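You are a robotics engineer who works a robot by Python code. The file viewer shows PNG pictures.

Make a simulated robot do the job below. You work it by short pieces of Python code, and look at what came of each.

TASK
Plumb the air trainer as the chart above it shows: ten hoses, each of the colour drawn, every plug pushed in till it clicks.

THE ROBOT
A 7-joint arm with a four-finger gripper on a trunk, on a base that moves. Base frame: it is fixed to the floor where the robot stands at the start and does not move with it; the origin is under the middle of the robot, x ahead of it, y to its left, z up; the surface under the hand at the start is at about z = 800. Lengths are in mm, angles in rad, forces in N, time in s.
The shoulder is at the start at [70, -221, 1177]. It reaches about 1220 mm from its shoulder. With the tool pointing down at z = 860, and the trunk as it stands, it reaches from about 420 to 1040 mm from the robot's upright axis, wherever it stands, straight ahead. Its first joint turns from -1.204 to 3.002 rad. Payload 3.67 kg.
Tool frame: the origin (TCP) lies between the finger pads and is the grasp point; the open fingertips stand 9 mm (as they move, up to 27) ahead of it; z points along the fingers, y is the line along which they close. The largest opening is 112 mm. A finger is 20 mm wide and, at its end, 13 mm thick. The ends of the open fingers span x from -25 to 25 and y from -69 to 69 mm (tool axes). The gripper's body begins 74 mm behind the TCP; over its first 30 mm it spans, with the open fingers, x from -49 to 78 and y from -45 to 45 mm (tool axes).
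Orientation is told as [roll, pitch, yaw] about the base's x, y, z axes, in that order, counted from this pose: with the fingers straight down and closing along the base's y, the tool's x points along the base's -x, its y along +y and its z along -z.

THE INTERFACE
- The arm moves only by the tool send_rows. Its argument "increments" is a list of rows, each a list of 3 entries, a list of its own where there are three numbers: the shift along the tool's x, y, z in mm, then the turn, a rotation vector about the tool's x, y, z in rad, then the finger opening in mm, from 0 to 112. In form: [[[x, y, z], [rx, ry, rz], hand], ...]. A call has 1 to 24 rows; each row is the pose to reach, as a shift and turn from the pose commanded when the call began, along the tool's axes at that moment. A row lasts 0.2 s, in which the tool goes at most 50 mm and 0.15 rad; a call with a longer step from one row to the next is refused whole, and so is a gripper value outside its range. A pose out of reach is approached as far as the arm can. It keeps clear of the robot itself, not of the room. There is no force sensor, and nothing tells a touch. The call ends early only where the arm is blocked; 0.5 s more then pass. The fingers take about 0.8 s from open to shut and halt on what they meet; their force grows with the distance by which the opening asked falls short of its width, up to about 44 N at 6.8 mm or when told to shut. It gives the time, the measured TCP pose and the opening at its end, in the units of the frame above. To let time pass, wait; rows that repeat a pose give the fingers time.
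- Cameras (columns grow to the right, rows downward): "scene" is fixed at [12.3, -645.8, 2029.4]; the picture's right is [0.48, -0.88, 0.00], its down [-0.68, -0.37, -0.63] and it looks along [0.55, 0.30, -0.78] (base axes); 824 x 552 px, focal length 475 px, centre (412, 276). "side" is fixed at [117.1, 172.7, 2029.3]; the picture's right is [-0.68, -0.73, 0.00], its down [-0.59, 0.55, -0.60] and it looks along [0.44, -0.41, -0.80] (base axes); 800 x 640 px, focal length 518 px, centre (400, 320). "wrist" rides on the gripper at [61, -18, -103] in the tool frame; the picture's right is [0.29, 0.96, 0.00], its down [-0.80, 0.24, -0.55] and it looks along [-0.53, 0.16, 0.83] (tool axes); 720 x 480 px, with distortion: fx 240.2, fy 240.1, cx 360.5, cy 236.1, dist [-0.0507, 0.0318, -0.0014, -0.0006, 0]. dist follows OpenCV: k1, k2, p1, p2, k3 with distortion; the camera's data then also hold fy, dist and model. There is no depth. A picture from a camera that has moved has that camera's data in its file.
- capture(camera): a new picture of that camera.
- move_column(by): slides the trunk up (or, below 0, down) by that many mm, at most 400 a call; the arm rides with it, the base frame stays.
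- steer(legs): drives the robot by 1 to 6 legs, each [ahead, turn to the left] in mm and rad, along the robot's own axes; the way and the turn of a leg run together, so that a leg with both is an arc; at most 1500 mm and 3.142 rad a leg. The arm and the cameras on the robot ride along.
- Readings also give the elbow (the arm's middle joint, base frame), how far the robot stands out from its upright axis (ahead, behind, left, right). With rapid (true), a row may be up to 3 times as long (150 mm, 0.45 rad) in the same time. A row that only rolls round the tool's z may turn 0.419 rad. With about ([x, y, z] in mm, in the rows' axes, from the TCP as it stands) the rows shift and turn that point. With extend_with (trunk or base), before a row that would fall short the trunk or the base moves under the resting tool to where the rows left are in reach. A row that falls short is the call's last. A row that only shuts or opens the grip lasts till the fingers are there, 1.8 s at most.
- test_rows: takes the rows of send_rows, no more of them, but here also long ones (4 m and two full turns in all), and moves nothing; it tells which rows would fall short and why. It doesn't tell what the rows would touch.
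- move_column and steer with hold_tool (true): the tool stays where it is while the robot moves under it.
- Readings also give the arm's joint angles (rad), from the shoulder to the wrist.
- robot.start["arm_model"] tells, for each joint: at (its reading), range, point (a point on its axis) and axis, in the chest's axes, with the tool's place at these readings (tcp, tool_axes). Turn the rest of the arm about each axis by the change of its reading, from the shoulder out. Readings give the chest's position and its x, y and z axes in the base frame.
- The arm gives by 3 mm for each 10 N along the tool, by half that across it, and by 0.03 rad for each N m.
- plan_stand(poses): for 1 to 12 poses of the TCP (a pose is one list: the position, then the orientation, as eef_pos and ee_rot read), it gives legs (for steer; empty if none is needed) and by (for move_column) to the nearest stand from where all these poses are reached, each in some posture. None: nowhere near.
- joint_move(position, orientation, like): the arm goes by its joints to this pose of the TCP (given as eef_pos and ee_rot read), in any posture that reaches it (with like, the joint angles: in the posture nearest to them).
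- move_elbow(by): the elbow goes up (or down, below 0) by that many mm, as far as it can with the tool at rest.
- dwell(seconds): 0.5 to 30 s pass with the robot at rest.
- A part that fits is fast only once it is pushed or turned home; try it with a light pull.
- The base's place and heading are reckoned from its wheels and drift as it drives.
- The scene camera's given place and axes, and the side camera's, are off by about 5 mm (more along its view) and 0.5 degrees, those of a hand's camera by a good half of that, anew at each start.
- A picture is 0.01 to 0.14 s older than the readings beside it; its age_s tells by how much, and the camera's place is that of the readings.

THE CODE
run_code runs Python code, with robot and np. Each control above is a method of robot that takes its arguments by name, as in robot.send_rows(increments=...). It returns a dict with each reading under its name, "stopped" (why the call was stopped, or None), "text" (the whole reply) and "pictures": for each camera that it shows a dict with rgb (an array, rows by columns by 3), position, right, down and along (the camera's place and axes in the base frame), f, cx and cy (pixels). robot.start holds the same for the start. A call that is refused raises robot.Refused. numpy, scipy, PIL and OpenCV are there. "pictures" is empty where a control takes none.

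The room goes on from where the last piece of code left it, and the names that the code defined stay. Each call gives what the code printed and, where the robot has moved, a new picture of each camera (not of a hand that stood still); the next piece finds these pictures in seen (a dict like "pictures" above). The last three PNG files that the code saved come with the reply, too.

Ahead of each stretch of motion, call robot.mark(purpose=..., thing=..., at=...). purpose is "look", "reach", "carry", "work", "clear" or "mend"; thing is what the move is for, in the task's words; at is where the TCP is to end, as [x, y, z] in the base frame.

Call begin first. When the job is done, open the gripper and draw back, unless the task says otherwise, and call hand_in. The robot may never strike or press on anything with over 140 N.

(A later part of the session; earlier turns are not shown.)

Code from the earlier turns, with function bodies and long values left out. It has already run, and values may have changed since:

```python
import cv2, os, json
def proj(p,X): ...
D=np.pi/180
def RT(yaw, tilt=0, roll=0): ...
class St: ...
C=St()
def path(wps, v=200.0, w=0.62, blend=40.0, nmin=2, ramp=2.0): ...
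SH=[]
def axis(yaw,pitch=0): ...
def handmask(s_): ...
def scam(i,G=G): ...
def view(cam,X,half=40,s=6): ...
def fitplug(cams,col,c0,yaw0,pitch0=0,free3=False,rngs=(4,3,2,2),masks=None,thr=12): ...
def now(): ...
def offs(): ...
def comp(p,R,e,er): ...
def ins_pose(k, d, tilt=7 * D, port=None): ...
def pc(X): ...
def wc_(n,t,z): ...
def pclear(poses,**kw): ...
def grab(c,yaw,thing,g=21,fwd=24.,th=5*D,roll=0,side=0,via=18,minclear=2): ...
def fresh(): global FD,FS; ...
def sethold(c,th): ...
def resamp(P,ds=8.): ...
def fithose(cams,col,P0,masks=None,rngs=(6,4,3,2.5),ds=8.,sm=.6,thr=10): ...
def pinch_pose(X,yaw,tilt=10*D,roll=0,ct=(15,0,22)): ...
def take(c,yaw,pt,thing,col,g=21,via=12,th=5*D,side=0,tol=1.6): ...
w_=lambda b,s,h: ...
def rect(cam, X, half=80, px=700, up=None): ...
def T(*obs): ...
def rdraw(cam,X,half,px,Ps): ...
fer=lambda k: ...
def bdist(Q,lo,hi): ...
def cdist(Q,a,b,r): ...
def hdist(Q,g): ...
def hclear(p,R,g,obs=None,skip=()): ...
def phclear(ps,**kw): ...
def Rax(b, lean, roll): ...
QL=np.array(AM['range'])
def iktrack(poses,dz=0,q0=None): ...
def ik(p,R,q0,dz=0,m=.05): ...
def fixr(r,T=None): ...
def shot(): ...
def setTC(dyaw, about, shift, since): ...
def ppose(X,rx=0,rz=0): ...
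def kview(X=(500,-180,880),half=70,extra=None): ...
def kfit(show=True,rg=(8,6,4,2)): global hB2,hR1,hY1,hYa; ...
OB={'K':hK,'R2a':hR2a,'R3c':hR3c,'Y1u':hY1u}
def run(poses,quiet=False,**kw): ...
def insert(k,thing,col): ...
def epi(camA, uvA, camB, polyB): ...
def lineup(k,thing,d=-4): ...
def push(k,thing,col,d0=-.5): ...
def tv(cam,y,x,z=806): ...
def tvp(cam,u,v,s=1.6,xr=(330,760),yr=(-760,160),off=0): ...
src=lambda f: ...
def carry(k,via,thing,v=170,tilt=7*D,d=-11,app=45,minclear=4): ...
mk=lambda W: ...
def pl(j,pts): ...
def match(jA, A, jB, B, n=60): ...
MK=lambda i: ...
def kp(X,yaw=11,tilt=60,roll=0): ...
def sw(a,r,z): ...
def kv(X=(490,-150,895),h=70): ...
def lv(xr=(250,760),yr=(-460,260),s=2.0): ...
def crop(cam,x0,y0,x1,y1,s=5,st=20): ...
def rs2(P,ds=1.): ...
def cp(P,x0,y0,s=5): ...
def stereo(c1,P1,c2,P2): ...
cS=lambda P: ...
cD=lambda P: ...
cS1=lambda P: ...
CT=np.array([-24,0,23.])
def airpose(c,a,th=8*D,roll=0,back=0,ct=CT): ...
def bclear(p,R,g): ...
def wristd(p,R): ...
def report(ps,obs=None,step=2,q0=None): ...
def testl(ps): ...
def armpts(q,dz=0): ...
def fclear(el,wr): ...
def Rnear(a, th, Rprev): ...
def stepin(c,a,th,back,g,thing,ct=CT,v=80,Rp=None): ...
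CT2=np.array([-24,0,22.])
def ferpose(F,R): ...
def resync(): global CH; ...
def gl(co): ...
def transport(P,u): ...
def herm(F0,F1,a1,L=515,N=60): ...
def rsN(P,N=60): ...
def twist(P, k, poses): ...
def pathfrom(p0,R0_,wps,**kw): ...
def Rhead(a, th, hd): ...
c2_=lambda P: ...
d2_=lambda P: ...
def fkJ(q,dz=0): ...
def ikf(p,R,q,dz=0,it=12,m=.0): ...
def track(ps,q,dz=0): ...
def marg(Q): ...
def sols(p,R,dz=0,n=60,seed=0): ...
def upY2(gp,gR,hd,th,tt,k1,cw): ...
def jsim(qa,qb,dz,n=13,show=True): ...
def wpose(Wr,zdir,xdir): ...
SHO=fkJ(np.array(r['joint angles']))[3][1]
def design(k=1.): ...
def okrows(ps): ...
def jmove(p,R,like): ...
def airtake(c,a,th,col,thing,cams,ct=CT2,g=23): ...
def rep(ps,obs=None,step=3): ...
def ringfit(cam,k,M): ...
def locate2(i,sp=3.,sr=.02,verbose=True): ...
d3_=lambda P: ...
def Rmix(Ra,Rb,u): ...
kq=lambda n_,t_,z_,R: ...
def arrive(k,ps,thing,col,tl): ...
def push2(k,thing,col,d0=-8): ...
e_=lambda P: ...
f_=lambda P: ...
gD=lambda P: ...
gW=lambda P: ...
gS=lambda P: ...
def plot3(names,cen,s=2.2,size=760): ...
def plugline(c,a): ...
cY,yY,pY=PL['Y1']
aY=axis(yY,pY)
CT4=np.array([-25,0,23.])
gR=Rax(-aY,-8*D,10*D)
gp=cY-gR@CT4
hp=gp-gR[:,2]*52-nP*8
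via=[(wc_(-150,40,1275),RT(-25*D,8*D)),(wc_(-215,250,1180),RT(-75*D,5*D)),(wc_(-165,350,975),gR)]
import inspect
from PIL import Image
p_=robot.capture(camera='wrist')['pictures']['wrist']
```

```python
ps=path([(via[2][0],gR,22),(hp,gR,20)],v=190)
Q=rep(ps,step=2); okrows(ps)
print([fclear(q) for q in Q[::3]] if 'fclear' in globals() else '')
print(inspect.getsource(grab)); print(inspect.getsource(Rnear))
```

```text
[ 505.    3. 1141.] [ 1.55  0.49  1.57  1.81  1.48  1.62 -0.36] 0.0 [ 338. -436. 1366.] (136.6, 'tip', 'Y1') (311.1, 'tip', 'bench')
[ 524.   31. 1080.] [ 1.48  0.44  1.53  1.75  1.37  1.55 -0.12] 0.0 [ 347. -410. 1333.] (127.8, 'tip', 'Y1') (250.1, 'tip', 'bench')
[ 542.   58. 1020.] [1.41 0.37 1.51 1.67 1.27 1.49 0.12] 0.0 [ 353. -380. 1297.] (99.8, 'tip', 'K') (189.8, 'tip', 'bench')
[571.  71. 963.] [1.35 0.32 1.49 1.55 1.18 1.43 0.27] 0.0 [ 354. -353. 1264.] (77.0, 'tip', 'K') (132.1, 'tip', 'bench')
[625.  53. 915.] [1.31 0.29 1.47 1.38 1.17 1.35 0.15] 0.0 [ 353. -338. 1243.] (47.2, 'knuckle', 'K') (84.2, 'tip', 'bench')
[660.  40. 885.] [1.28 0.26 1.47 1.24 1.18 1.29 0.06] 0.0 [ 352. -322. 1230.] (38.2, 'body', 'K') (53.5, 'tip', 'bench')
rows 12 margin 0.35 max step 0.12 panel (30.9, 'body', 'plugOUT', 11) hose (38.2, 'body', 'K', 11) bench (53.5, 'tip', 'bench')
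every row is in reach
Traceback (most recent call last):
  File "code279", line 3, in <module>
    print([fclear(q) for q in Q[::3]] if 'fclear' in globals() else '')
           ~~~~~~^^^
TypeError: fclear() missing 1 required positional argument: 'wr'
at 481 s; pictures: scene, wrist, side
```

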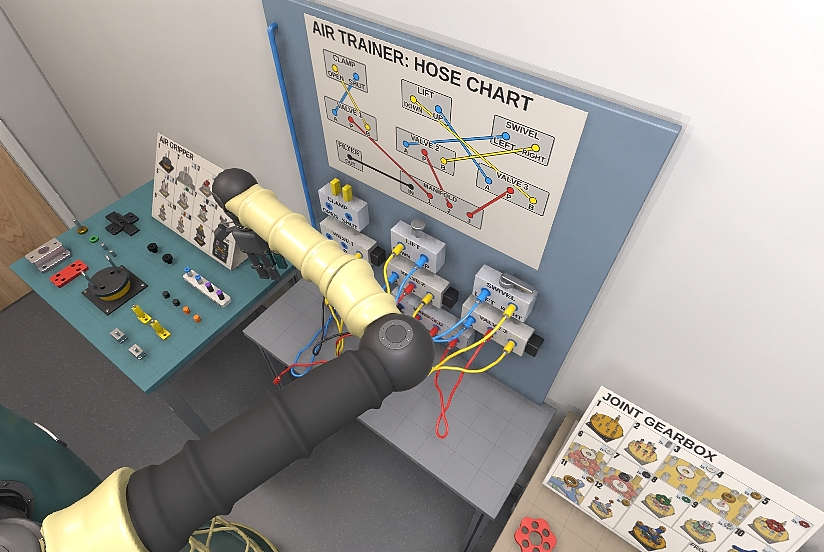

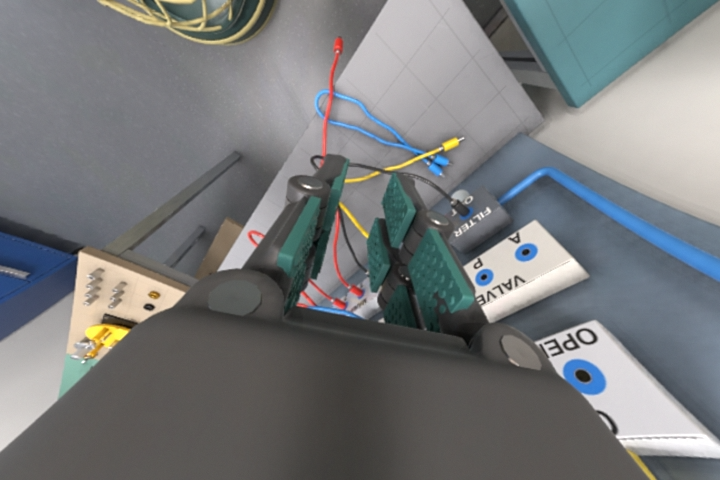

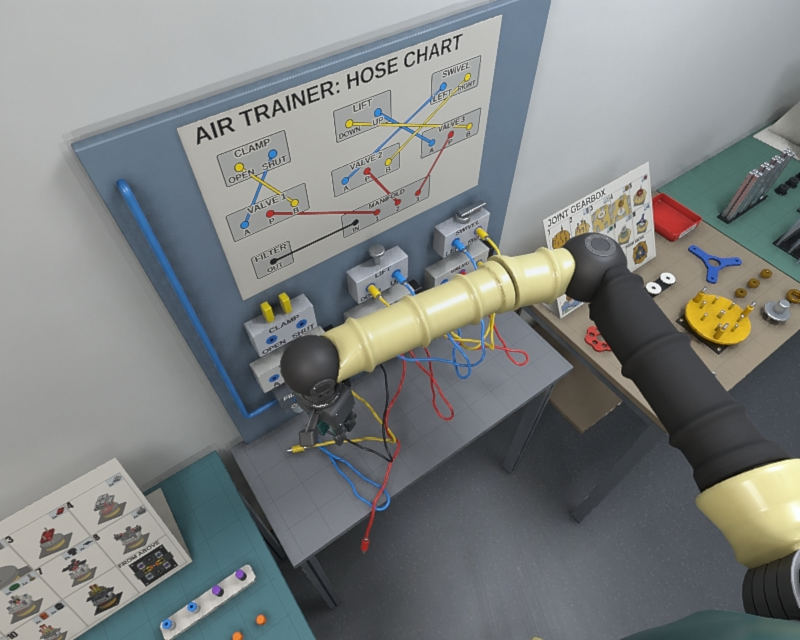

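```python
ps2=ps+pathfrom(hp,gR,[(gp,gR,20)],v=80)
Q,E=track(ps2,np.array(C.last['joint angles']))
def segd(P,a,b):
    u=np.clip((P-a)@(b-a)/((b-a)@(b-a)),0,1); return np.linalg.norm(P-a-np.outer(u,b-a),axis=1)
for q in Q[::3].tolist()+[Q[-1]]:
    el,wr=armpts(np.array(q)); print(np.round(pc(el)),np.round(pc(wr)),fclear(el,wr),sorted([(round(segd(P,el,wr).min()),k) for k,P in OB.items()])[:3])
```

```text
[[-317. -199. 1381.]] [[-221.  273. 1389.]] (188, 'B2') [(243, 'B2'), (268, 'Y3'), (284, 'B3')]
[[-308. -161. 1333.]] [[-212.  309. 1301.]] (133, 'B2') [(188, 'B2'), (222, 'Y3'), (235, 'B3')]
[[-307. -115. 1279.]] [[-203.  350. 1209.]] (85, 'B2') [(140, 'B2'), (191, 'B3'), (193, 'Y3')]
[[-312.  -89. 1243.]] [[-131.  343. 1134.]] (53, 'B2') [(107, 'B2'), (159, 'B3'), (160, 'Y1')]
[[-315.  -72. 1227.]] [[ -92.  335. 1097.]] (41, 'B2') [(95, 'B2'), (122, 'Y1'), (146, 'B3')]
[[-321.  -55. 1207.]] [[ -79.  333. 1057.]] (33, 'B2') [(88, 'B2'), (99, 'Y1'), (136, 'B3')]
[[-322.  -53. 1204.]] [[ -77.  333. 1051.]] (32, 'B2') [(87, 'B2'), (96, 'Y1'), (134, 'K')]
at 481 s; pictures: none, as the robot has not moved
```

```python
print(pclear(ps2))
robot.mark(purpose='reach',thing='free plug of the yellow hose from 1B',at=gp.tolist())
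run(ps); shot(); Wc=scam(len(SH)-1); fresh()
c3,y3,p3=fitplug([W0 for W0 in [Wc]],'Y',cY,np.arctan2(aY[1],aY[0]),np.arcsin(aY[2]),masks=[handmask(SH[-1])])
print(now()[0],offs(),np.round(C.last['joint angles'],2),C.last['elbow'] if 'elbow' in C.last else C.last.keys())
Image.fromarray(view(Wc,cY,60,6)[0]).save('a.png')
```

```text
(23.3, 'body', 'pipeh', 16)
t 484.5 pos [661.14  40.07 885.6 ] err [0.65 0.03 0.97] rot err deg [ 0.09 -0.01  0.23] gap 19.9 stopped None q [1.281, 0.258, 1.468, 1.237, 1.178, 1.285, 0.047] elbow [ 348. -321. 1231.]
plug [667.12  13.09 809.98] yaw 57.1 pitch -6.0 n [18] rms 0.64
[660.83  39.89 886.17] (array([ 0.34, -0.16,  1.53]), array([0., 0., 0.])) [1.28 0.26 1.47 1.24 1.18 1.28 0.05] [np.float64(347.88), np.float64(-320.99), np.float64(1231.2)]
at 485 s; pictures: scene, wrist, side, a.png
```

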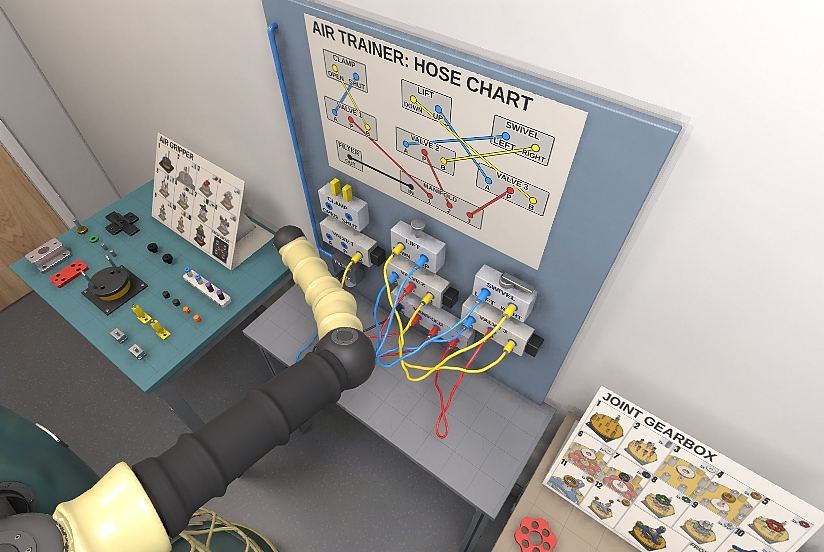

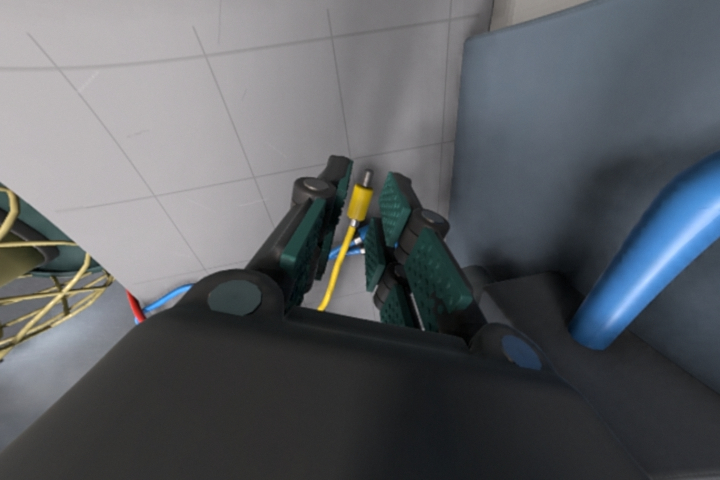

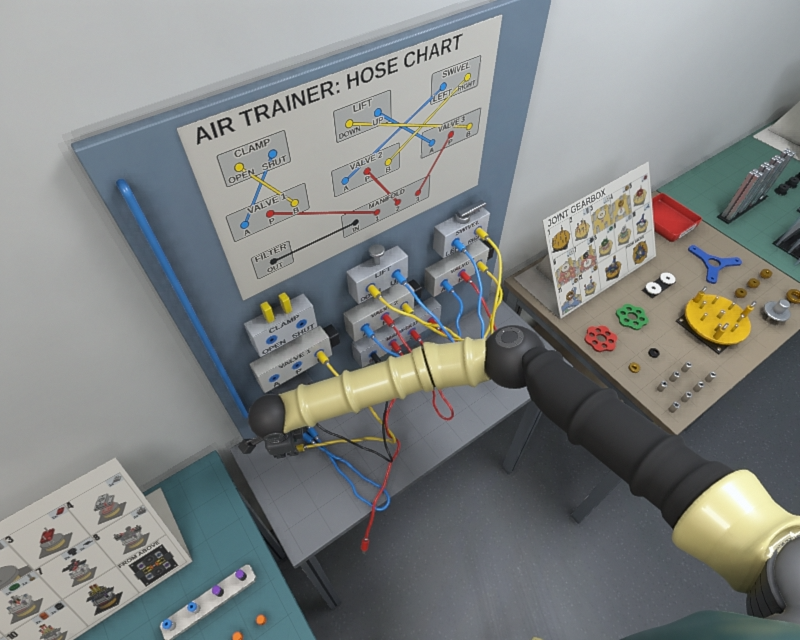

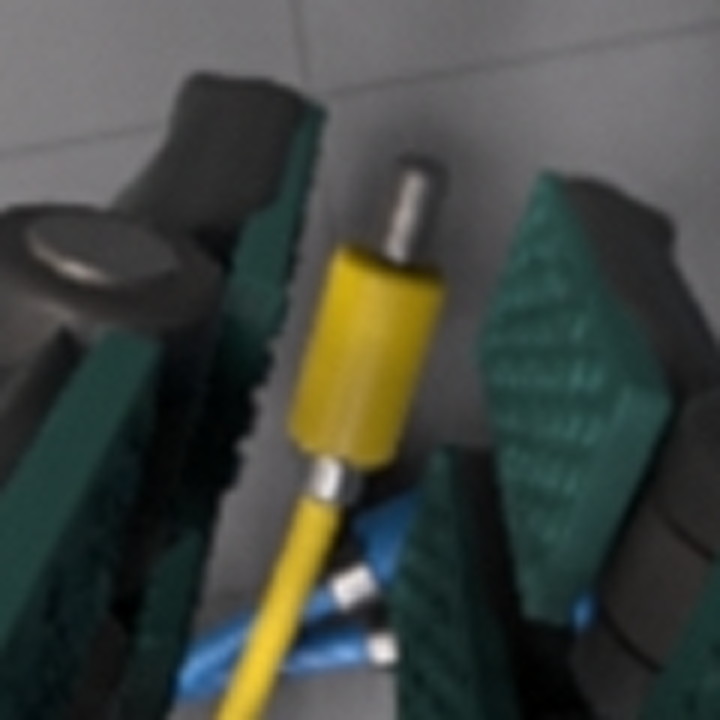

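```python
cY=(cY+c3)/2; gp=cY-gR@CT4
e,er=offs(); p1,R1=comp(gp,gR,e,er)
ps=path([(p1+[0,0,14]-0*aY,R1,21),(p1,R1,21)],v=90)
print(pclear(ps),min(bclear(*q) for q in ps))
run(ps); shot(); Wc=scam(len(SH)-1)
c3,y3,p3=fitplug([Wc],'Y',cY,np.arctan2(aY[1],aY[0]),np.arcsin(aY[2]),masks=[handmask(SH[-1])])
p,R=now(); print(R.T@(c3-p),R.T@axis(y3,p3))
Image.fromarray(view(Wc,cY,70,6)[0]).save('a.png')
```

```text
(21.3, 'body', 'pipeh', 2) (0.6, 'tip', 'bench')
t 485.9 pos [676.86  35.13 833.9 ] err [ 0.48 -0.78  1.99] rot err deg [ 0.22  0.27 -0.03] gap 19.9 stopped None q [1.234, 0.215, 1.447, 1.107, 1.175, 1.216, -0.005] elbow [ 343. -298. 1209.]
plug [667.49  14.26 809.98] yaw 56.9 pitch -6.0 n [10] rms 0.12
[-22.64  -1.36  22.62] [ 0.99 -0.    0.14]
at 486 s; pictures: scene, wrist, side, a.png
```

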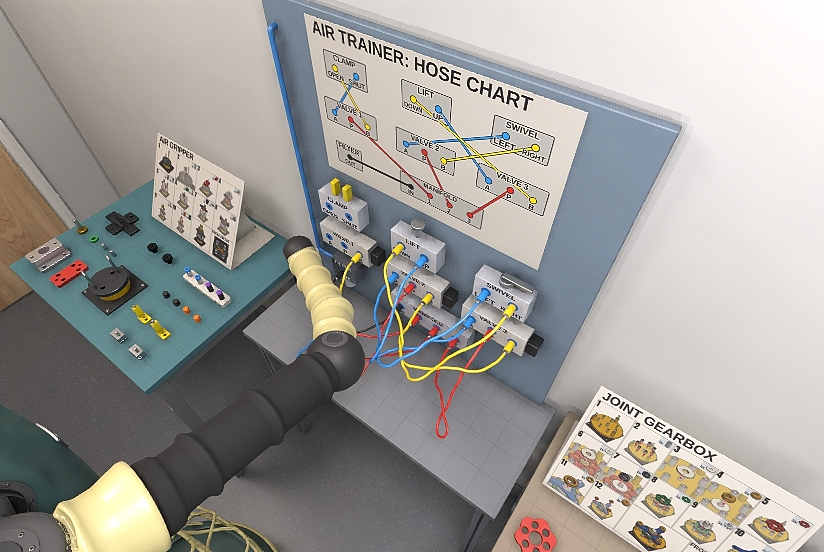

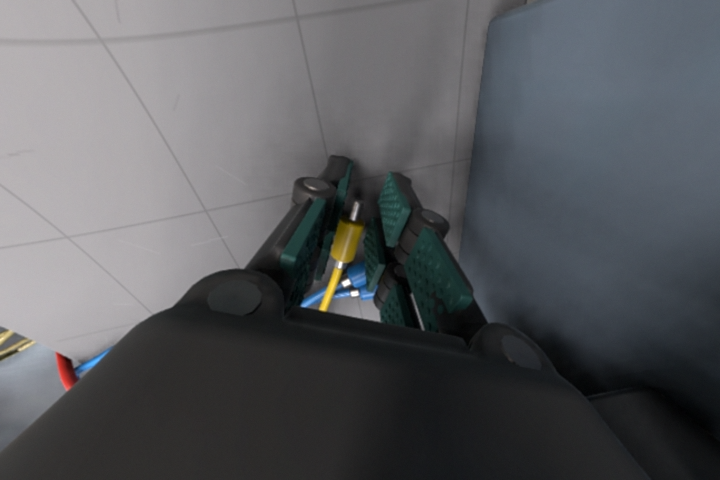

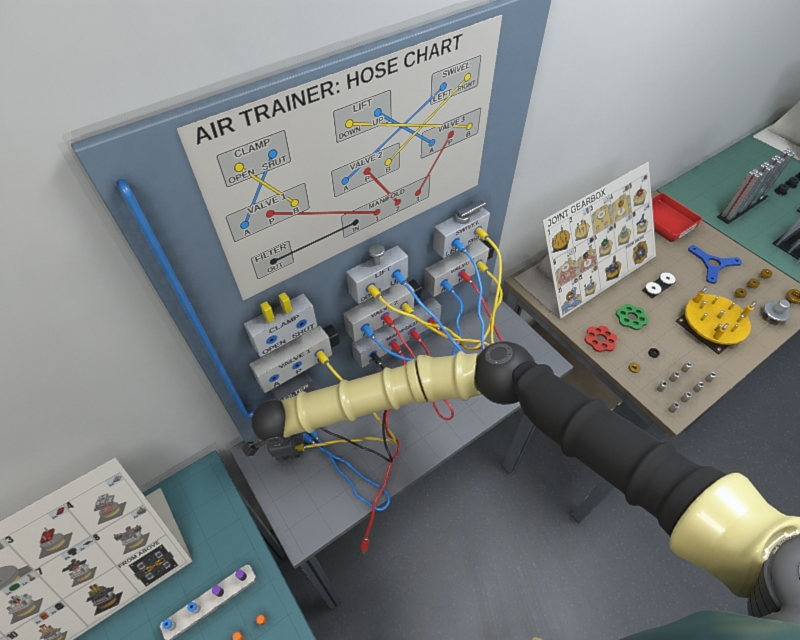

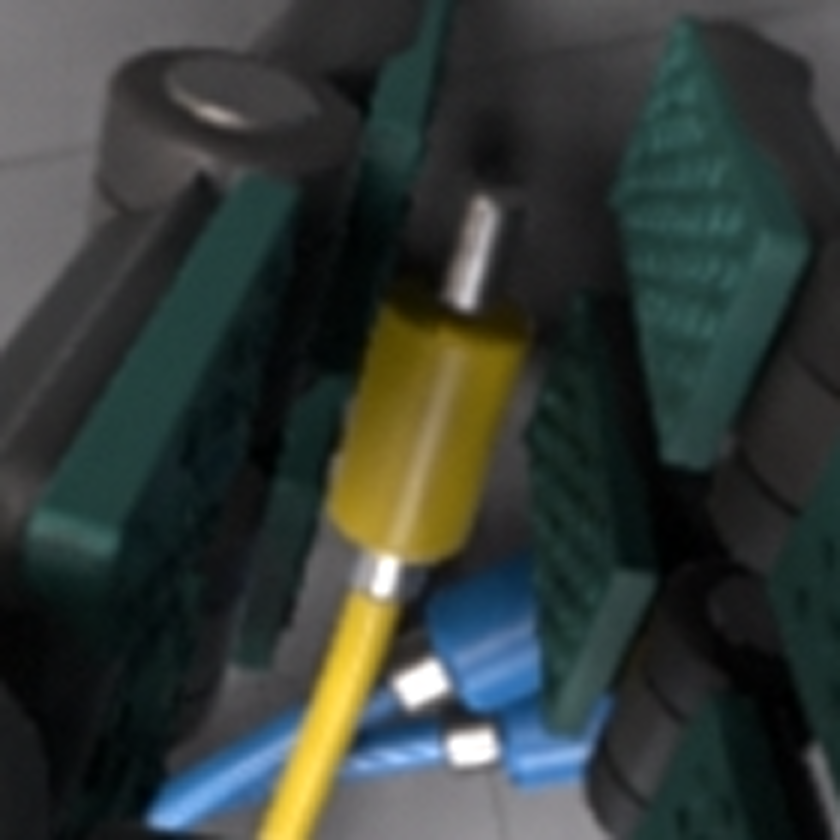

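```python
cH=np.array([-23.,0,22.6]); aH=np.array([np.cos(8*D),0,np.sin(8*D)])
def fp(F,hd,tilt,roll=0):
    R=RT((hd-180)*D,tilt*D,roll*D); return (wc_(*F)-R@(cH-aH*21),R,6)
print(pc(C.p+C.R@(cH-aH*21)))
wp=[(C.p+[-6,2,22],C.R,6),fp((-105,305,856),76,0,6),fp((-190,322,880),100,0,0),fp((-290,295,890),130,0),fp((-360,215,885),158,0),fp((-385,115,860),182,8),fp((-372,70,800),186,28),fp((-345,62,750),184,48)]
sv=C.g; C.g=6; ps=path(wp,v=150); C.g=sv
Q=rep(ps,obs={k:OB[k] for k in OB if k not in('Y1',)},step=2); okrows(ps)
for q,P in list(zip(Q,ps))[::3]:
    el,wr=armpts(q); print(fclear(el,wr),round(np.linalg.norm(wr-SHO)),round(np.linalg.norm(P[0]+P[1]@(cH-aH*21)-wc_(-195,112,888))))
```

```text
[[-54.68 282.99 811.17]]
[673.  37. 843.] [1.25 0.23 1.45 1.15 1.17 1.24 0.02] 0.0 [ 350. -304. 1211.] (24.6, 'tip', 'B1p') (14.5, 'tip', 'bench')
[640.  56. 867.] [ 1.27  0.25  1.44  1.25  1.21  1.27 -0.1 ] 0.0 [ 352. -316. 1224.] (49.0, 'bulge', 'K') (38.6, 'tip', 'bench')
[593.  76. 882.] [ 1.29  0.27  1.43  1.37  1.26  1.3  -0.27] 0.0 [ 352. -327. 1232.] (76.6, 'body', 'K') (54.7, 'tip', 'bench')
[537.  91. 895.] [ 1.3   0.29  1.42  1.49  1.31  1.33 -0.42] 0.0 [ 352. -338. 1239.] (110.4, 'prox', 'K') (68.9, 'tip', 'bench')
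[480.  89. 903.] [ 1.32  0.33  1.39  1.64  1.31  1.34 -0.55] 0.0 [ 348. -357. 1246.] (108.3, 'tip', 'B1') (77.2, 'tip', 'bench')
[422.  78. 907.] [ 1.33  0.38  1.36  1.79  1.28  1.33 -0.68] 0.0 [ 343. -381. 1253.] (105.1, 'tip', 'R1') (81.8, 'tip', 'bench')
[372.  51. 908.] [ 1.35  0.44  1.31  1.93  1.24  1.32 -0.83] 0.0 [ 334. -411. 1261.] (102.2, 'tip', 'R1') (89.6, 'tip', 'bench')
[329.  10. 906.] [ 1.36  0.52  1.25  2.06  1.2   1.3  -1.  ] 0.0 [ 319. -450. 1270.] (108.4, 'tip', 'R1') (108.2, 'tip', 'bench')
[296. -37. 898.] [ 1.38  0.6   1.18  2.17  1.11  1.27 -1.17] 0.0 [ 299. -490. 1279.] (114.9, 'tip', 'B1') (124.3, 'tip', 'bench')
[275. -90. 884.] [ 1.39  0.7   1.09  2.26  0.96  1.23 -1.33] 0.0 [ 270. -535. 1287.] (126.2, 'tip', 'B1') (129.5, 'tip', 'bench')
[ 263. -137.  856.] [ 1.37  0.79  0.99  2.3   0.71  1.19 -1.42] 0.0 [ 236. -573. 1282.] (140.3, 'tip', 'B1') (121.6, 'tip', 'bench')
[ 267. -168.  808.] [ 1.26  0.85  0.93  2.28  0.28  1.17 -1.34] 0.0 [ 201. -596. 1245.] (145.2, 'tip', 'B1') (104.5, 'tip', 'bench')
[ 282. -182.  761.] [ 1.11  0.85  0.92  2.18 -0.11  1.21 -1.19] 0.0 [ 177. -596. 1196.] (147.1, 'tip', 'B1') (86.3, 'tip', 'bench')
[ 296. -187.  731.] [ 1.02  0.83  0.93  2.09 -0.33  1.25 -1.09] 0.0 [ 168. -585. 1163.] (150.2, 'tip', 'B1') (80.6, 'tip', 'bench')
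rows 27 margin 0.21 max step 0.22 panel (24.0, 'body', 'pipeh', 0) hose (24.6, 'tip', 'B1p', 0) bench (14.5, 'tip', 'bench')
every row is in reach
(35, 'B2') 880 229
(44, 'B2') 839 213
(53, 'B2') 785 207
(60, 'B2') 709 200
(72, 'B2') 629 197
(87, 'B2') 556 190
(110, 'B2') 496 185
(149, 'B2') 475 193
(204, 'B2') 527 204
at 486 s; pictures: scene, wrist, side
```

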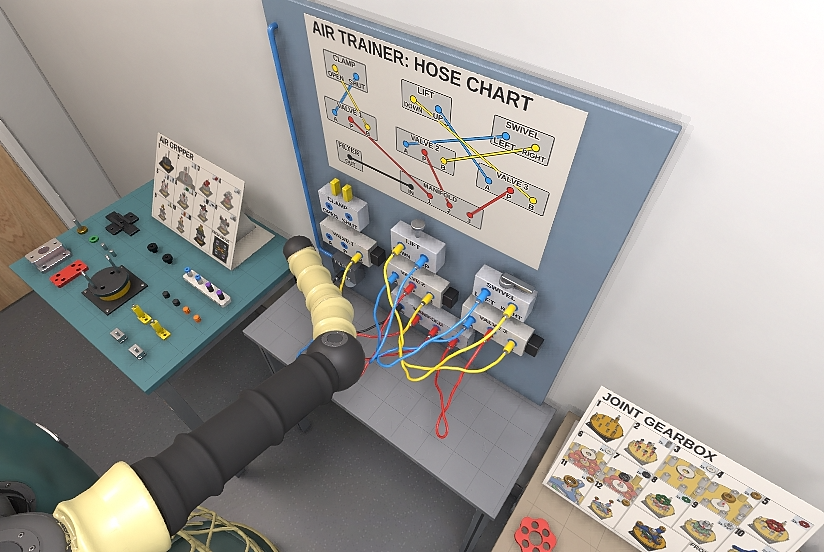

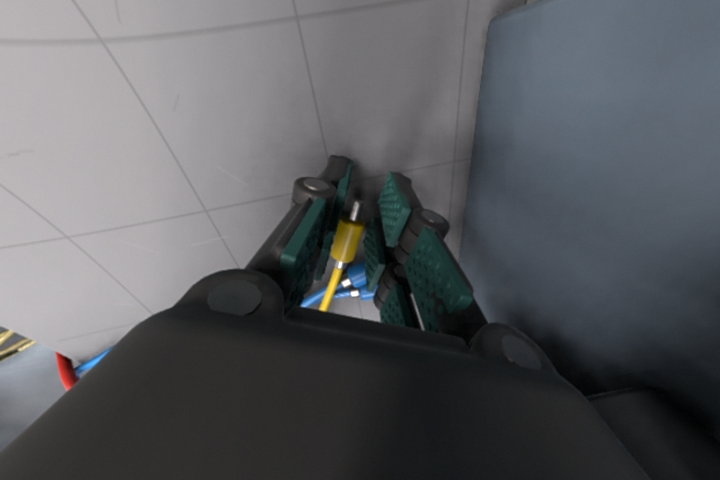

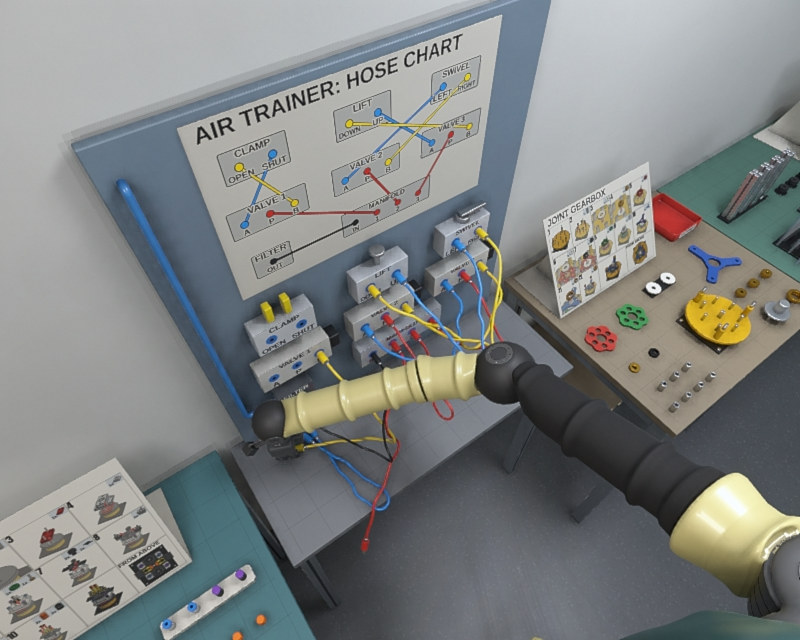

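```python
run([(C.p,C.R,C.g-3.5),(C.p,C.R,6)]); shot()
gap=C.last['opening'] if 'opening' in C.last else None
print({k:v for k,v in C.last.items() if k not in('text','pictures')}.keys())
wp=[(C.p+[-6,2,22],C.R,6),fp((-105,305,856),76,0,6),fp((-190,324,878),100,0,0),fp((-292,298,888),130,0),fp((-365,217,882),158,0),fp((-392,115,858),182,8)]
ps=path(wp,v=150)
robot.mark(purpose='work',thing='yellow hose from 1B: unwind its tail from the red hose',at=ps[-1][0].tolist())
run(ps); shot(); fresh()
Image.fromarray(crop(FD,300,340,490,600,s=4)).save('b.png')
Image.fromarray(crop(FS,240,250,420,420,s=5)).save('a.png')
```

```text
t 486.7 pos [676.46  35.03 832.2 ] err [ 0.08 -0.88  0.29] rot err deg [-0.08  0.12 -0.04] gap 15.9 stopped None q [1.236, 0.213, 1.443, 1.11, 1.171, 1.218, 0.002] elbow [ 349. -299. 1210.]
dict_keys(['stopped', 'time', 'eef_pos', 'ee_rot', 'finger_gap', 'joint angles', 'elbow', "joints allow a turn about the tool's z of", 'trunk travel left (down, up)', 'robot x, y, heading', 'stands out', 'chest position', 'chest axes'])
t 491.6 pos [ 252.8  -125.16  870.5 ] err [-1.2   1.5  -0.89] rot err deg [0.11 0.04 0.02] gap 15.9 stopped None q [1.377, 0.771, 1.012, 2.302, 0.817, 1.196, -1.428] elbow [ 245. -566. 1290.]
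at 492 s; pictures: scene, wrist, side, b.png, a.png
```

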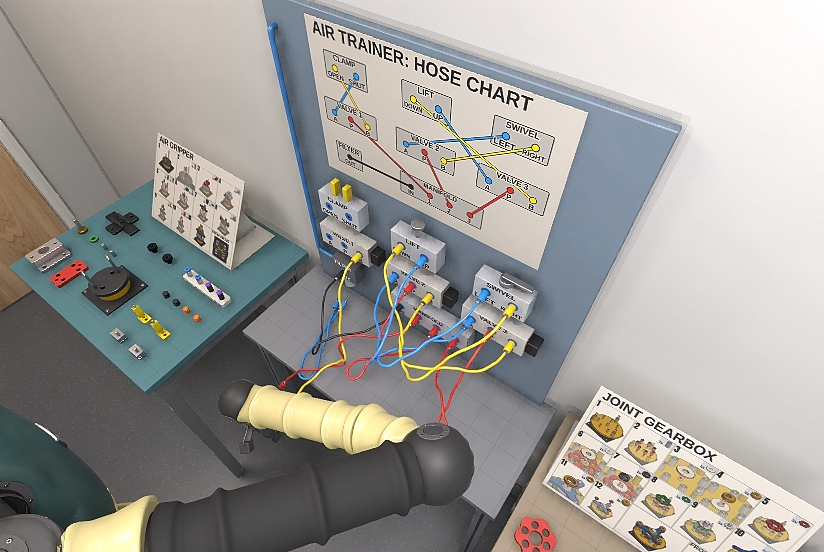

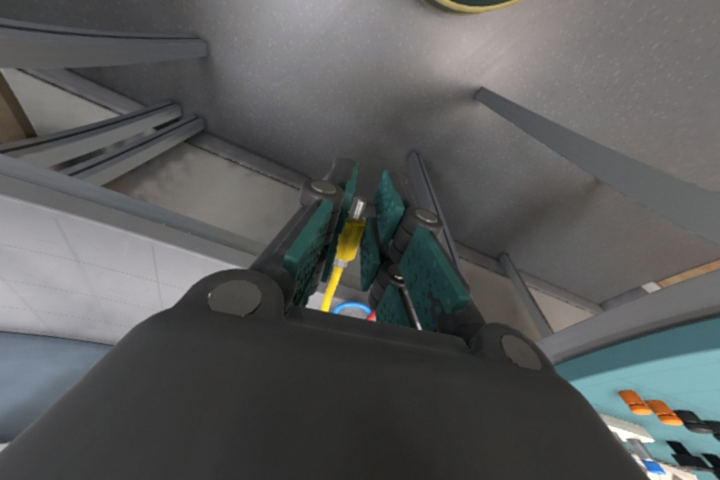

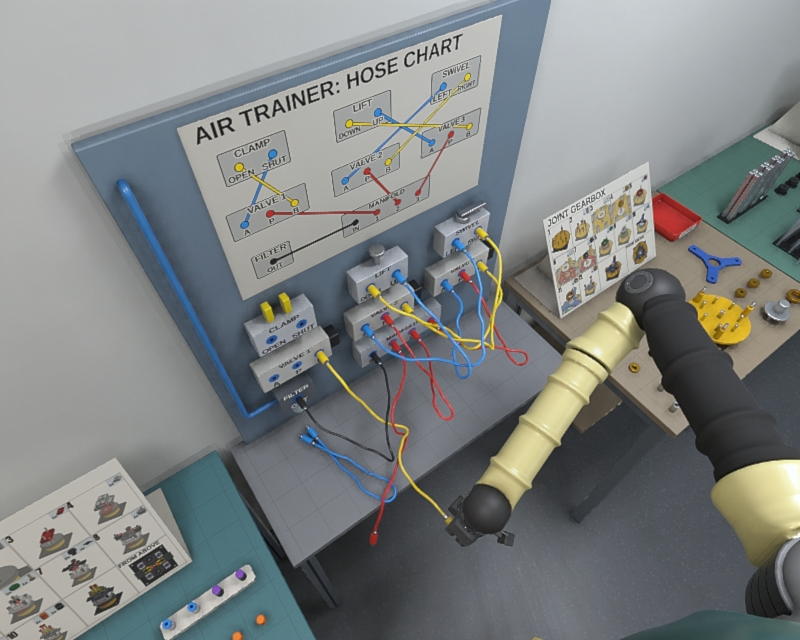

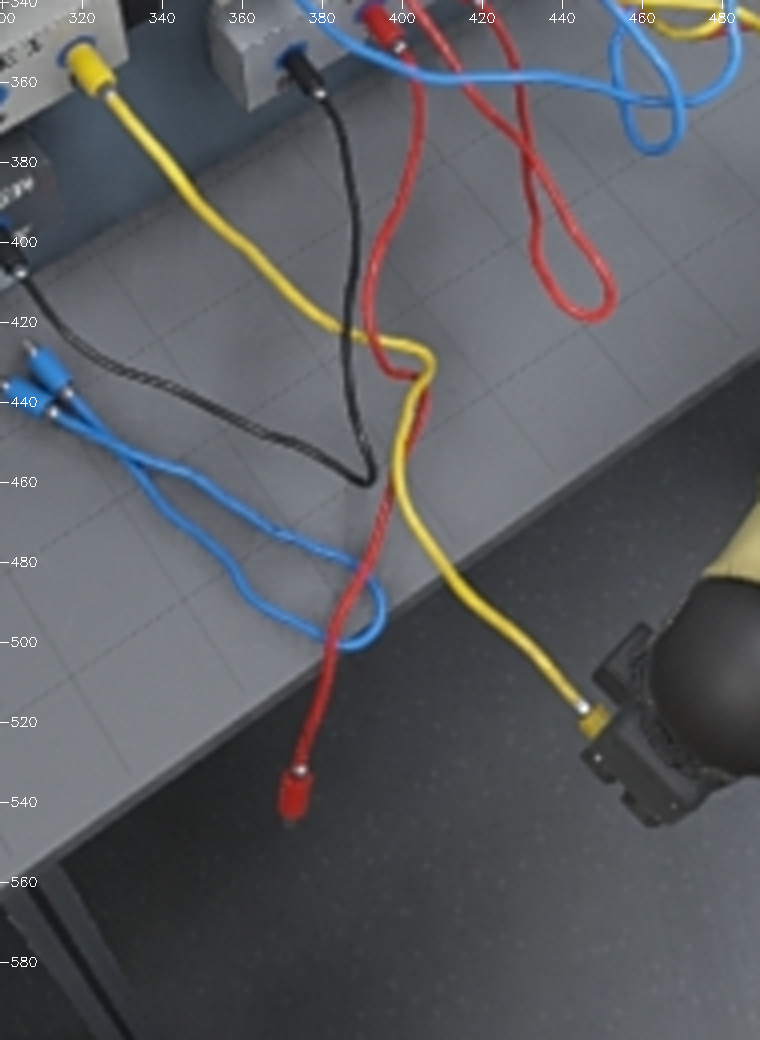

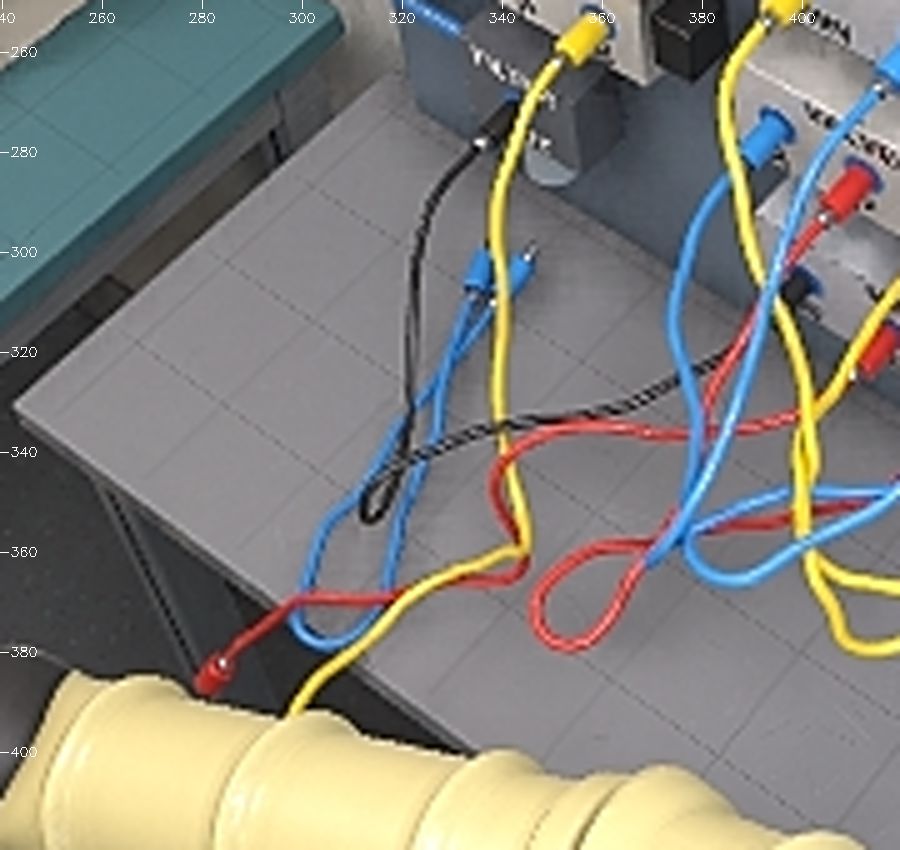

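```python
YD=cp([(110,95),(160,160),(200,212),(255,258),(310,312),(350,335),(400,345),(428,358),(420,385),(403,430),(400,480),(420,535),(465,595),(520,640),(582,708)],300,340,4)
YS=cp([(558,65),(520,120),(497,200),(502,300),(498,400),(508,460),(522,515),(525,548),(490,558),(440,577),(400,605),(360,650),(320,682),(292,712)],240,250,5)
RD=cp([(400,47),(419,95),(412,170),(385,235),(369,300),(375,350),(392,374),(420,378),(425,405),(405,460),(385,520),(362,578),(335,635),(322,700),(302,770)],300,340,4)
RS=cp([(852,377),(815,412),(740,432),(660,432),(590,426),(540,436),(502,462),(497,495),(515,535),(524,565),(505,578),(440,587),(380,598),(300,598),(260,628),(222,664)],240,250,5)
fY=C.p+C.R@(cH-aH*21); print(proj(FS,fY),proj(FD,fY),YD[-1])
YS=np.vstack([YS,proj(FS,fY)])
PY=fithose([FS,FD],'Y',stereo(FS,YS,FD,YD)); PR_=fithose([FS,FD],'R',stereo(FS,RS,FD,RD))
OB['Y1']=PY; OB['R1']=PR_
for k in ['Y1','R1']: print(k, np.round(pc(resamp(OB[k],30.))).astype(int).tolist())
plot3(['K','R1','Y1','B1'],(-200,130,900),s=1.6,size=760)
```

```text
[285.19 412.92] [444.45 514.16] [445.  516.5]
hose Y N 65 seen [57, 65] len 512
hose R N 66 seen [64, 64] len 521
Y1 [[-36, 176, 1075], [-63, 171, 1065], [-88, 166, 1048], [-108, 159, 1027], [-121, 148, 1002], [-135, 138, 977], [-153, 129, 955], [-171, 113, 937], [-186, 91, 923], [-199, 79, 900], [-206, 96, 877], [-221, 115, 860], [-247, 128, 852], [-277, 130, 851], [-306, 132, 858], [-335, 126, 862], [-364, 120, 861], [-394, 117, 858]]
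R1 [[-36, -16, 951], [-65, -10, 944], [-90, 8, 942], [-111, 30, 942], [-129, 54, 946], [-146, 79, 949], [-168, 99, 941], [-189, 104, 921], [-194, 91, 894], [-204, 85, 867], [-216, 108, 852], [-232, 132, 842], [-249, 154, 830], [-262, 181, 821], [-275, 203, 805], [-288, 218, 782], [-295, 234, 757], [-301, 247, 730]]
at 492 s; pictures: a.png
```

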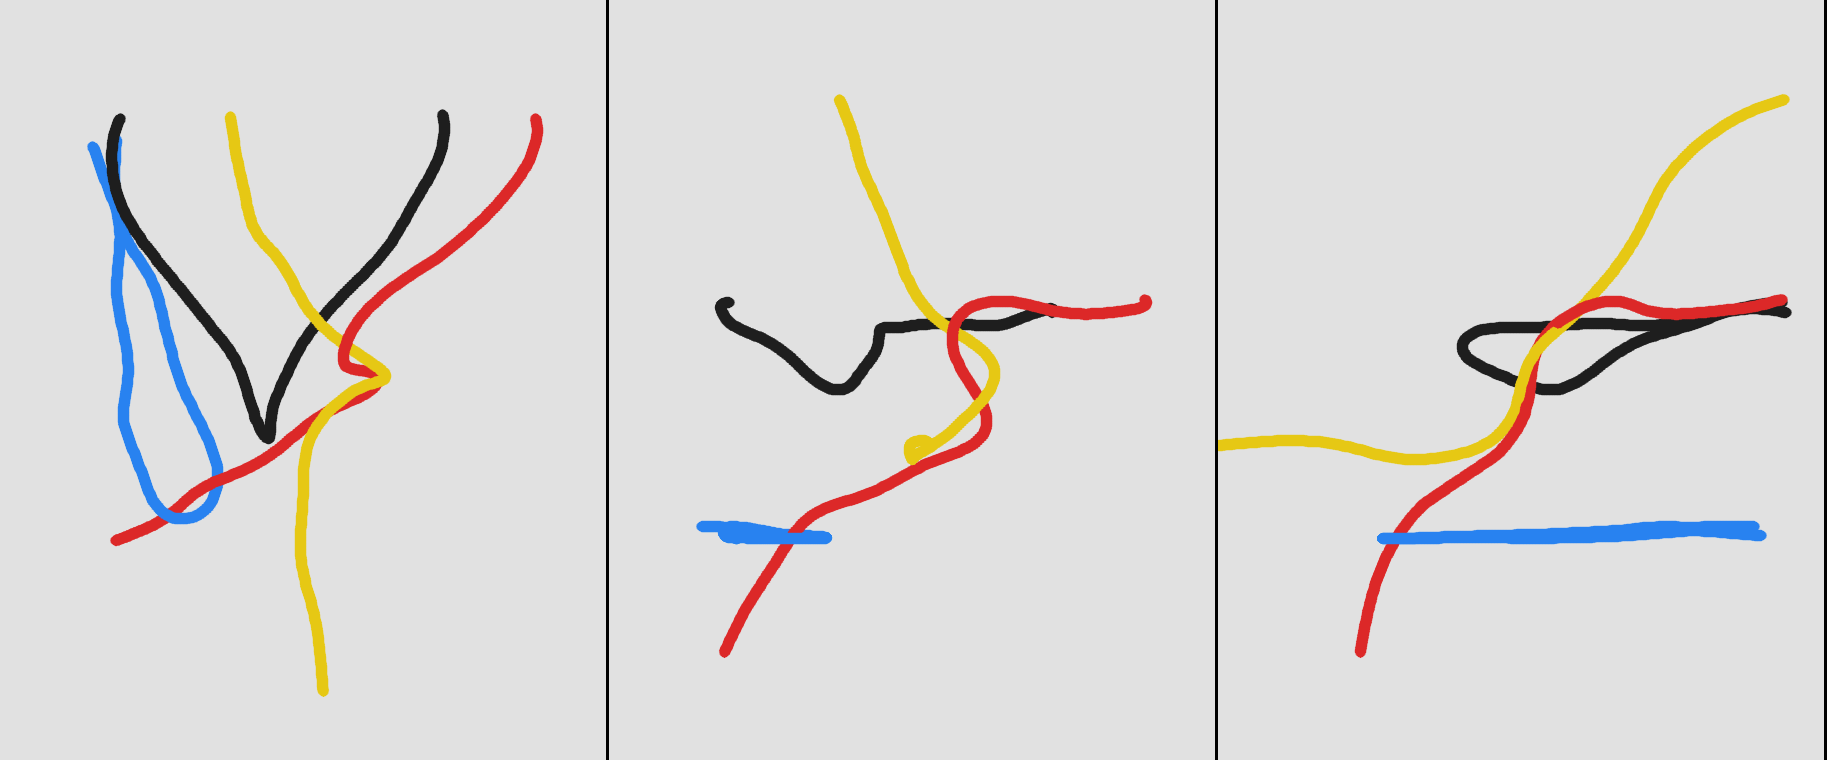

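```python
OB['K']=fithose([FS,FD],'K',OB['K']) if False else OB['K']
wp=[fp((-405,40,850),197,12),fp((-380,-8,800),203,27),fp((-345,0,748),198,46)]
ps=path(wp,v=150)
Q=rep(ps,obs={k:OB[k] for k in OB if k not in('Y1',)},step=2); okrows(ps)
for q,P in list(zip(Q,ps))[::2]:
    el,wr=armpts(q); print(fclear(el,wr),np.round(wr),round(np.linalg.norm(wr-SHO)),round(np.linalg.norm(P[0]+P[1]@(cH-aH*21)-wc_(-160,120,945))))
print(C.last['stands out'],C.last['robot x, y, heading'])
aR=PR_[-1]-PR_[-3]; aR/=np.linalg.norm(aR)
cR,yR,pR=fitplug([FS,FD],'R',PR_[-1]+aR*21,np.arctan2(aR[1],aR[0]),np.arcsin(aR[2]),free3=True); aR=axis(yR,pR); print(pc(cR),aR,CT2,CT)
```

```text
[ 245. -164.  866.] [ 1.41  0.87  0.95  2.35  0.75  1.14 -1.56] 0.0 [ 213. -601. 1300.] (158.8, 'bulge', 'R2') (138.5, 'tip', 'bench')
[ 237. -217.  849.] [ 1.42  1.    0.86  2.36  0.59  1.02 -1.75] 0.0 [ 158. -646. 1310.] (155.9, 'bulge', 'R2') (132.6, 'tip', 'bench')
[ 249. -254.  809.] [ 1.32  1.11  0.84  2.29  0.25  0.87 -1.74] 0.0 [ 105. -675. 1291.] (166.8, 'bulge', 'R2') (110.1, 'tip', 'bench')
[ 272. -263.  762.] [ 1.1   1.11  0.95  2.18 -0.19  0.81 -1.49] 0.0 [  81. -676. 1243.] (190.2, 'bulge', 'R2') (85.8, 'tip', 'bench')
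[ 289. -259.  730.] [ 0.95  1.07  1.03  2.08 -0.47  0.85 -1.28] 0.0 [  77. -664. 1203.] (203.3, 'tip', 'R1') (78.1, 'tip', 'bench')
rows 10 margin 0.15 max step 0.23 panel (352.7, 'forearm', 'plugUP', 0) hose (155.9, 'bulge', 'R2', 3) bench (78.1, 'tip', 'bench')
every row is in reach
(135, 'B2') [ 218. -141. 1089.] 466 250
(157, 'B2') [ 197. -202. 1078.] 450 266
(183, 'B2') [ 174. -263. 1040.] 461 281
(205, 'Y1') [ 156. -304.  977.] 504 290
(193, 'Y1') [ 140. -309.  901.] 559 294
[546.0, 280.0, 300.0, 654.0] [-208.9, -2.2, -0.008]
plug [401.11   2.7  713.32] yaw 108.1 pitch -65.1 n [26, 24] rms 0.59
[[-308.51  254.85  713.32]] [-0.13  0.4  -0.91] [-24.   0.  22.] [-24.   0.  23.]
at 493 s; pictures: scene, wrist, side
```

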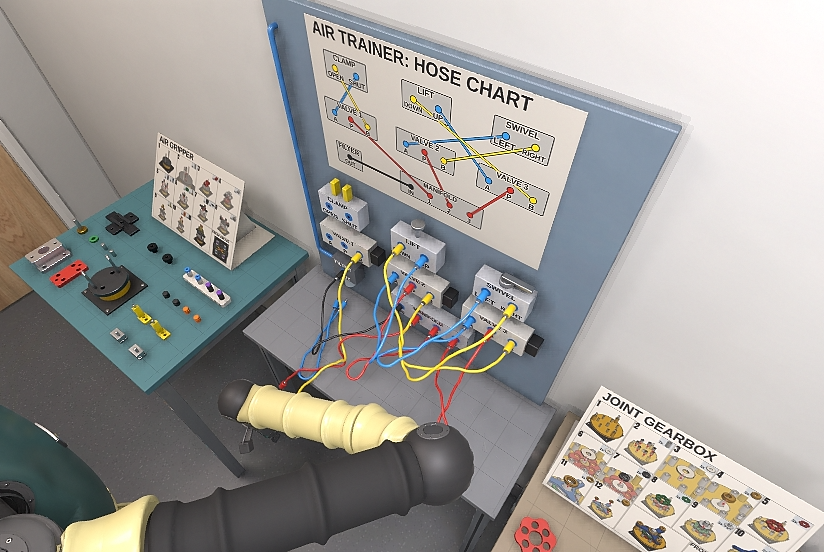

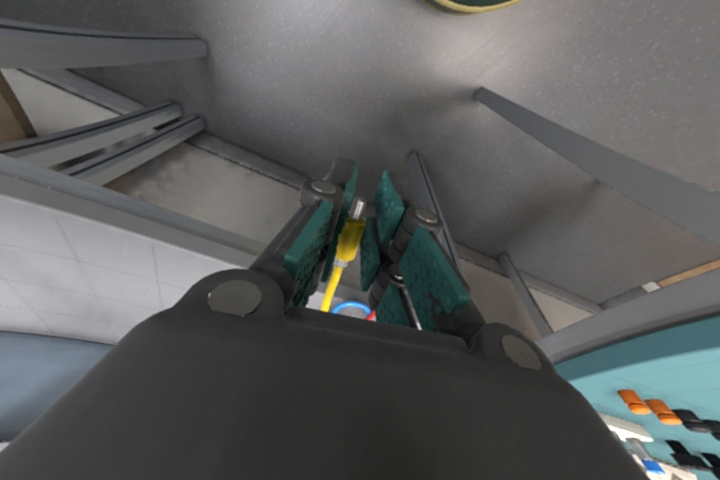

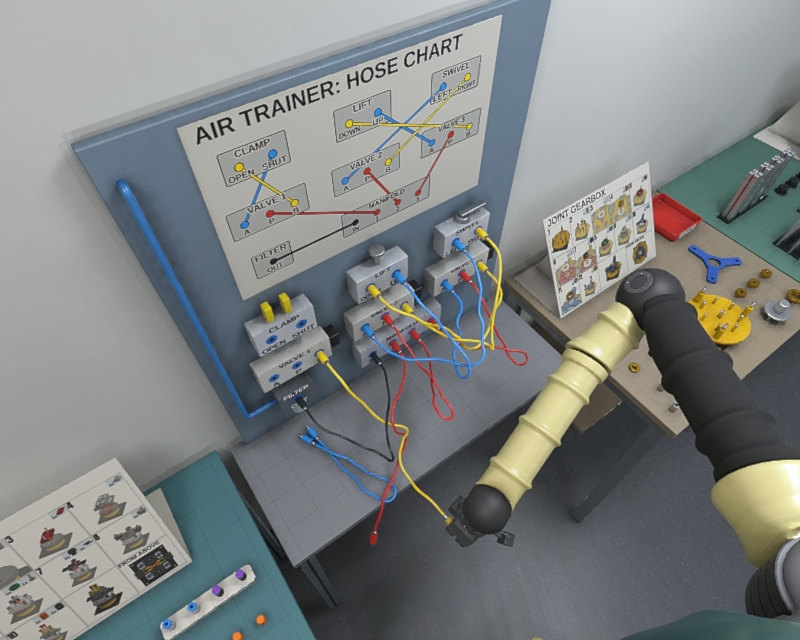

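```python
psY=ps; QY=Q
rng_=np.random.default_rng(1)
sethold(np.array([-24.,0,22.]),5*D)
def posts(p,R,n=60):
    out=[]
    for _ in range(n):
        q=rng_.uniform(QL[:,0],QL[:,1]); q,e=ikf(p,R,q,it=60,m=.1)
        if e<.5 and all(np.abs(q-o).max()>.35 for o in out): out.append(q)
    return out
def RP(hd,pitch,roll):
    a=axis(hd*D,pitch*D); return Rax(a,5*D,roll*D)
res=[]
for hg in (0,30,60):
    Rg=Rhead(aR,5*D,hg*D); pg=cR-Rg@CT2; S=posts(pg,Rg,40)
    print(hg,len(S),'bench',bclear(pg,Rg,23))
    for roll1,roll2,pit in [(r1,r2,pt) for r1,r2 in((60,20),(30,0),(70,50),(45,-20),(0,-40)) for pt in(-40,-10)]:
        for sgn in (1,-1):
            wp=[ferpose(wc_(-345,190,800),RP(95,pit,sgn*roll1)),ferpose(wc_(-335,160,930),RP(75,pit/2,sgn*roll2)),ferpose(wc_(-270,170,1060),RP(40,0,sgn*roll2/2)),ferpose(wc_(-150,228,1090),RP(-5,0,0)),ins_pose('1P',-11,7.3*D)]
            ps=pathfrom(pg,Rg,[(a,b,6) for a,b in wp],v=170)
            for q0 in S:
                Q,E=track(ps,q0)
                if E.max()<1: res.append((round(marg(Q),2),round(np.abs(np.diff(Q,axis=0)).max(),2),hg,sgn*roll1,sgn*roll2,pit,q0,Q[-1]))
res.sort(key=lambda r:-(min(r[0],.3)-r[1]*.5))
for r in res[:14]: print(r[:6],np.round(r[6],2),np.round(r[7],2),np.round(armpts(r[6])[0]),np.round(armpts(r[7])[0]))
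print(len(res))
```

```text
0 5 bench (14.0, 'tip', 'bench')
30 4 bench (22.2, 'tip', 'bench')
60 5 bench (17.9, 'tip', 'bench')
(np.float64(0.15), np.float64(0.11), 0, -60, -20, -40) [ 1.35 -0.25  0.2   1.76  0.25  1.78 -2.88] [ 1.68  0.48  1.27  1.54  1.56  1.28 -1.95] [ 345.  -87. 1233.] [ 338. -431. 1421.]
(np.float64(0.16), np.float64(0.14), 0, -70, -50, -10) [ 1.35 -0.25  0.2   1.76  0.25  1.78 -2.88] [ 1.67  0.48  1.3   1.54  1.54  1.3  -1.95] [ 345.  -87. 1233.] [ 338. -433. 1414.]
(np.float64(0.13), np.float64(0.09), 0, -70, -50, -40) [ 1.35 -0.25  0.2   1.76  0.25  1.78 -2.88] [ 1.57  0.5   1.43  1.54  1.46  1.39 -1.96] [ 345.  -87. 1233.] [ 336. -440. 1375.]
(np.float64(0.16), np.float64(0.17), 0, -60, -20, -10) [ 1.35 -0.25  0.2   1.76  0.25  1.78 -2.88] [ 1.88  0.39  0.96  1.54  1.78  1.06 -1.97] [ 345.  -87. 1233.] [ 338. -393. 1510.]
(np.float64(0.14), np.float64(0.22), 0, -30, 0, -10) [ 1.35 -0.25  0.2   1.76  0.25  1.78 -2.88] [ 1.95  0.34  0.85  1.54  1.88  0.98 -2.  ] [ 345.  -87. 1233.] [ 335. -370. 1542.]
(np.float64(0.08), np.float64(0.1), 0, -30, 0, -40) [ 1.35 -0.25  0.2   1.76  0.25  1.78 -2.88] [ 1.71  0.47  1.24  1.54  1.58  1.26 -1.95] [ 345.  -87. 1233.] [ 339. -429. 1431.]
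(np.float64(0.12), np.float64(0.28), 60, 45, -20, -10) [ 0.79  0.62  1.18  1.4   1.07 -1.05  0.15] [ 2.03  0.27  0.71  1.54 -1.13 -0.88  1.09] [ 167. -496. 1055.] [ 331. -337. 1577.]
(np.float64(0.07), np.float64(0.19), 60, 45, -20, -40) [ 0.79  0.62  1.18  1.4   1.07 -1.05  0.15] [ 2.05  0.24  0.67  1.54 -1.08 -0.85  1.07] [ 167. -496. 1055.] [ 329. -326. 1587.]
(np.float64(0.08), np.float64(0.29), 60, 45, -20, -10) [ 0.16  0.54  2.23  1.4  -0.   -0.75  0.78] [ 1.5   0.5   1.54  1.54 -1.75 -1.46  1.17] [ -43. -466.  927.] [ 334. -442. 1344.]
(np.float64(0.06), np.float64(0.28), 0, 0, -40, -10) [ 1.35 -0.25  0.2   1.76  0.25  1.78 -2.88] [ 1.9   0.38  0.93  1.54  1.81  1.04 -1.98] [ 345.  -87. 1233.] [ 337. -387. 1519.]
(np.float64(0.06), np.float64(0.34), 60, 45, -20, -40) [ 0.16  0.54  2.23  1.4  -0.   -0.75  0.78] [ 1.99  0.31  0.78  1.54 -1.2  -0.93  1.12] [ -43. -466.  927.] [ 333. -356. 1559.]
(np.float64(0.05), np.float64(0.37), 60, 45, -20, -40) [ 1.22 -0.05 -0.04  1.4   2.11 -1.89  0.17] [ 2.14  0.09  0.46  1.54 -0.78 -0.69  0.91] [ 337. -201. 1164.] [ 317. -255. 1632.]
(np.float64(0.05), np.float64(0.38), 60, 45, -20, -40) [ 1.11  0.36  0.53  1.4   1.57 -1.45  0.05] [ 2.14  0.09  0.46  1.54 -0.78 -0.69  0.91] [ 291. -390. 1132.] [ 317. -255. 1632.]
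(np.float64(0.06), np.float64(1.66), 60, 45, -20, -10) [ 1.11  0.36  0.53  1.4   1.57 -1.45  0.05] [ 2.11  0.15  0.53  1.54 -0.9  -0.75  0.98] [ 291. -390. 1132.] [ 322. -283. 1618.]
15
at 493 s; pictures: none, as the robot has not moved
```

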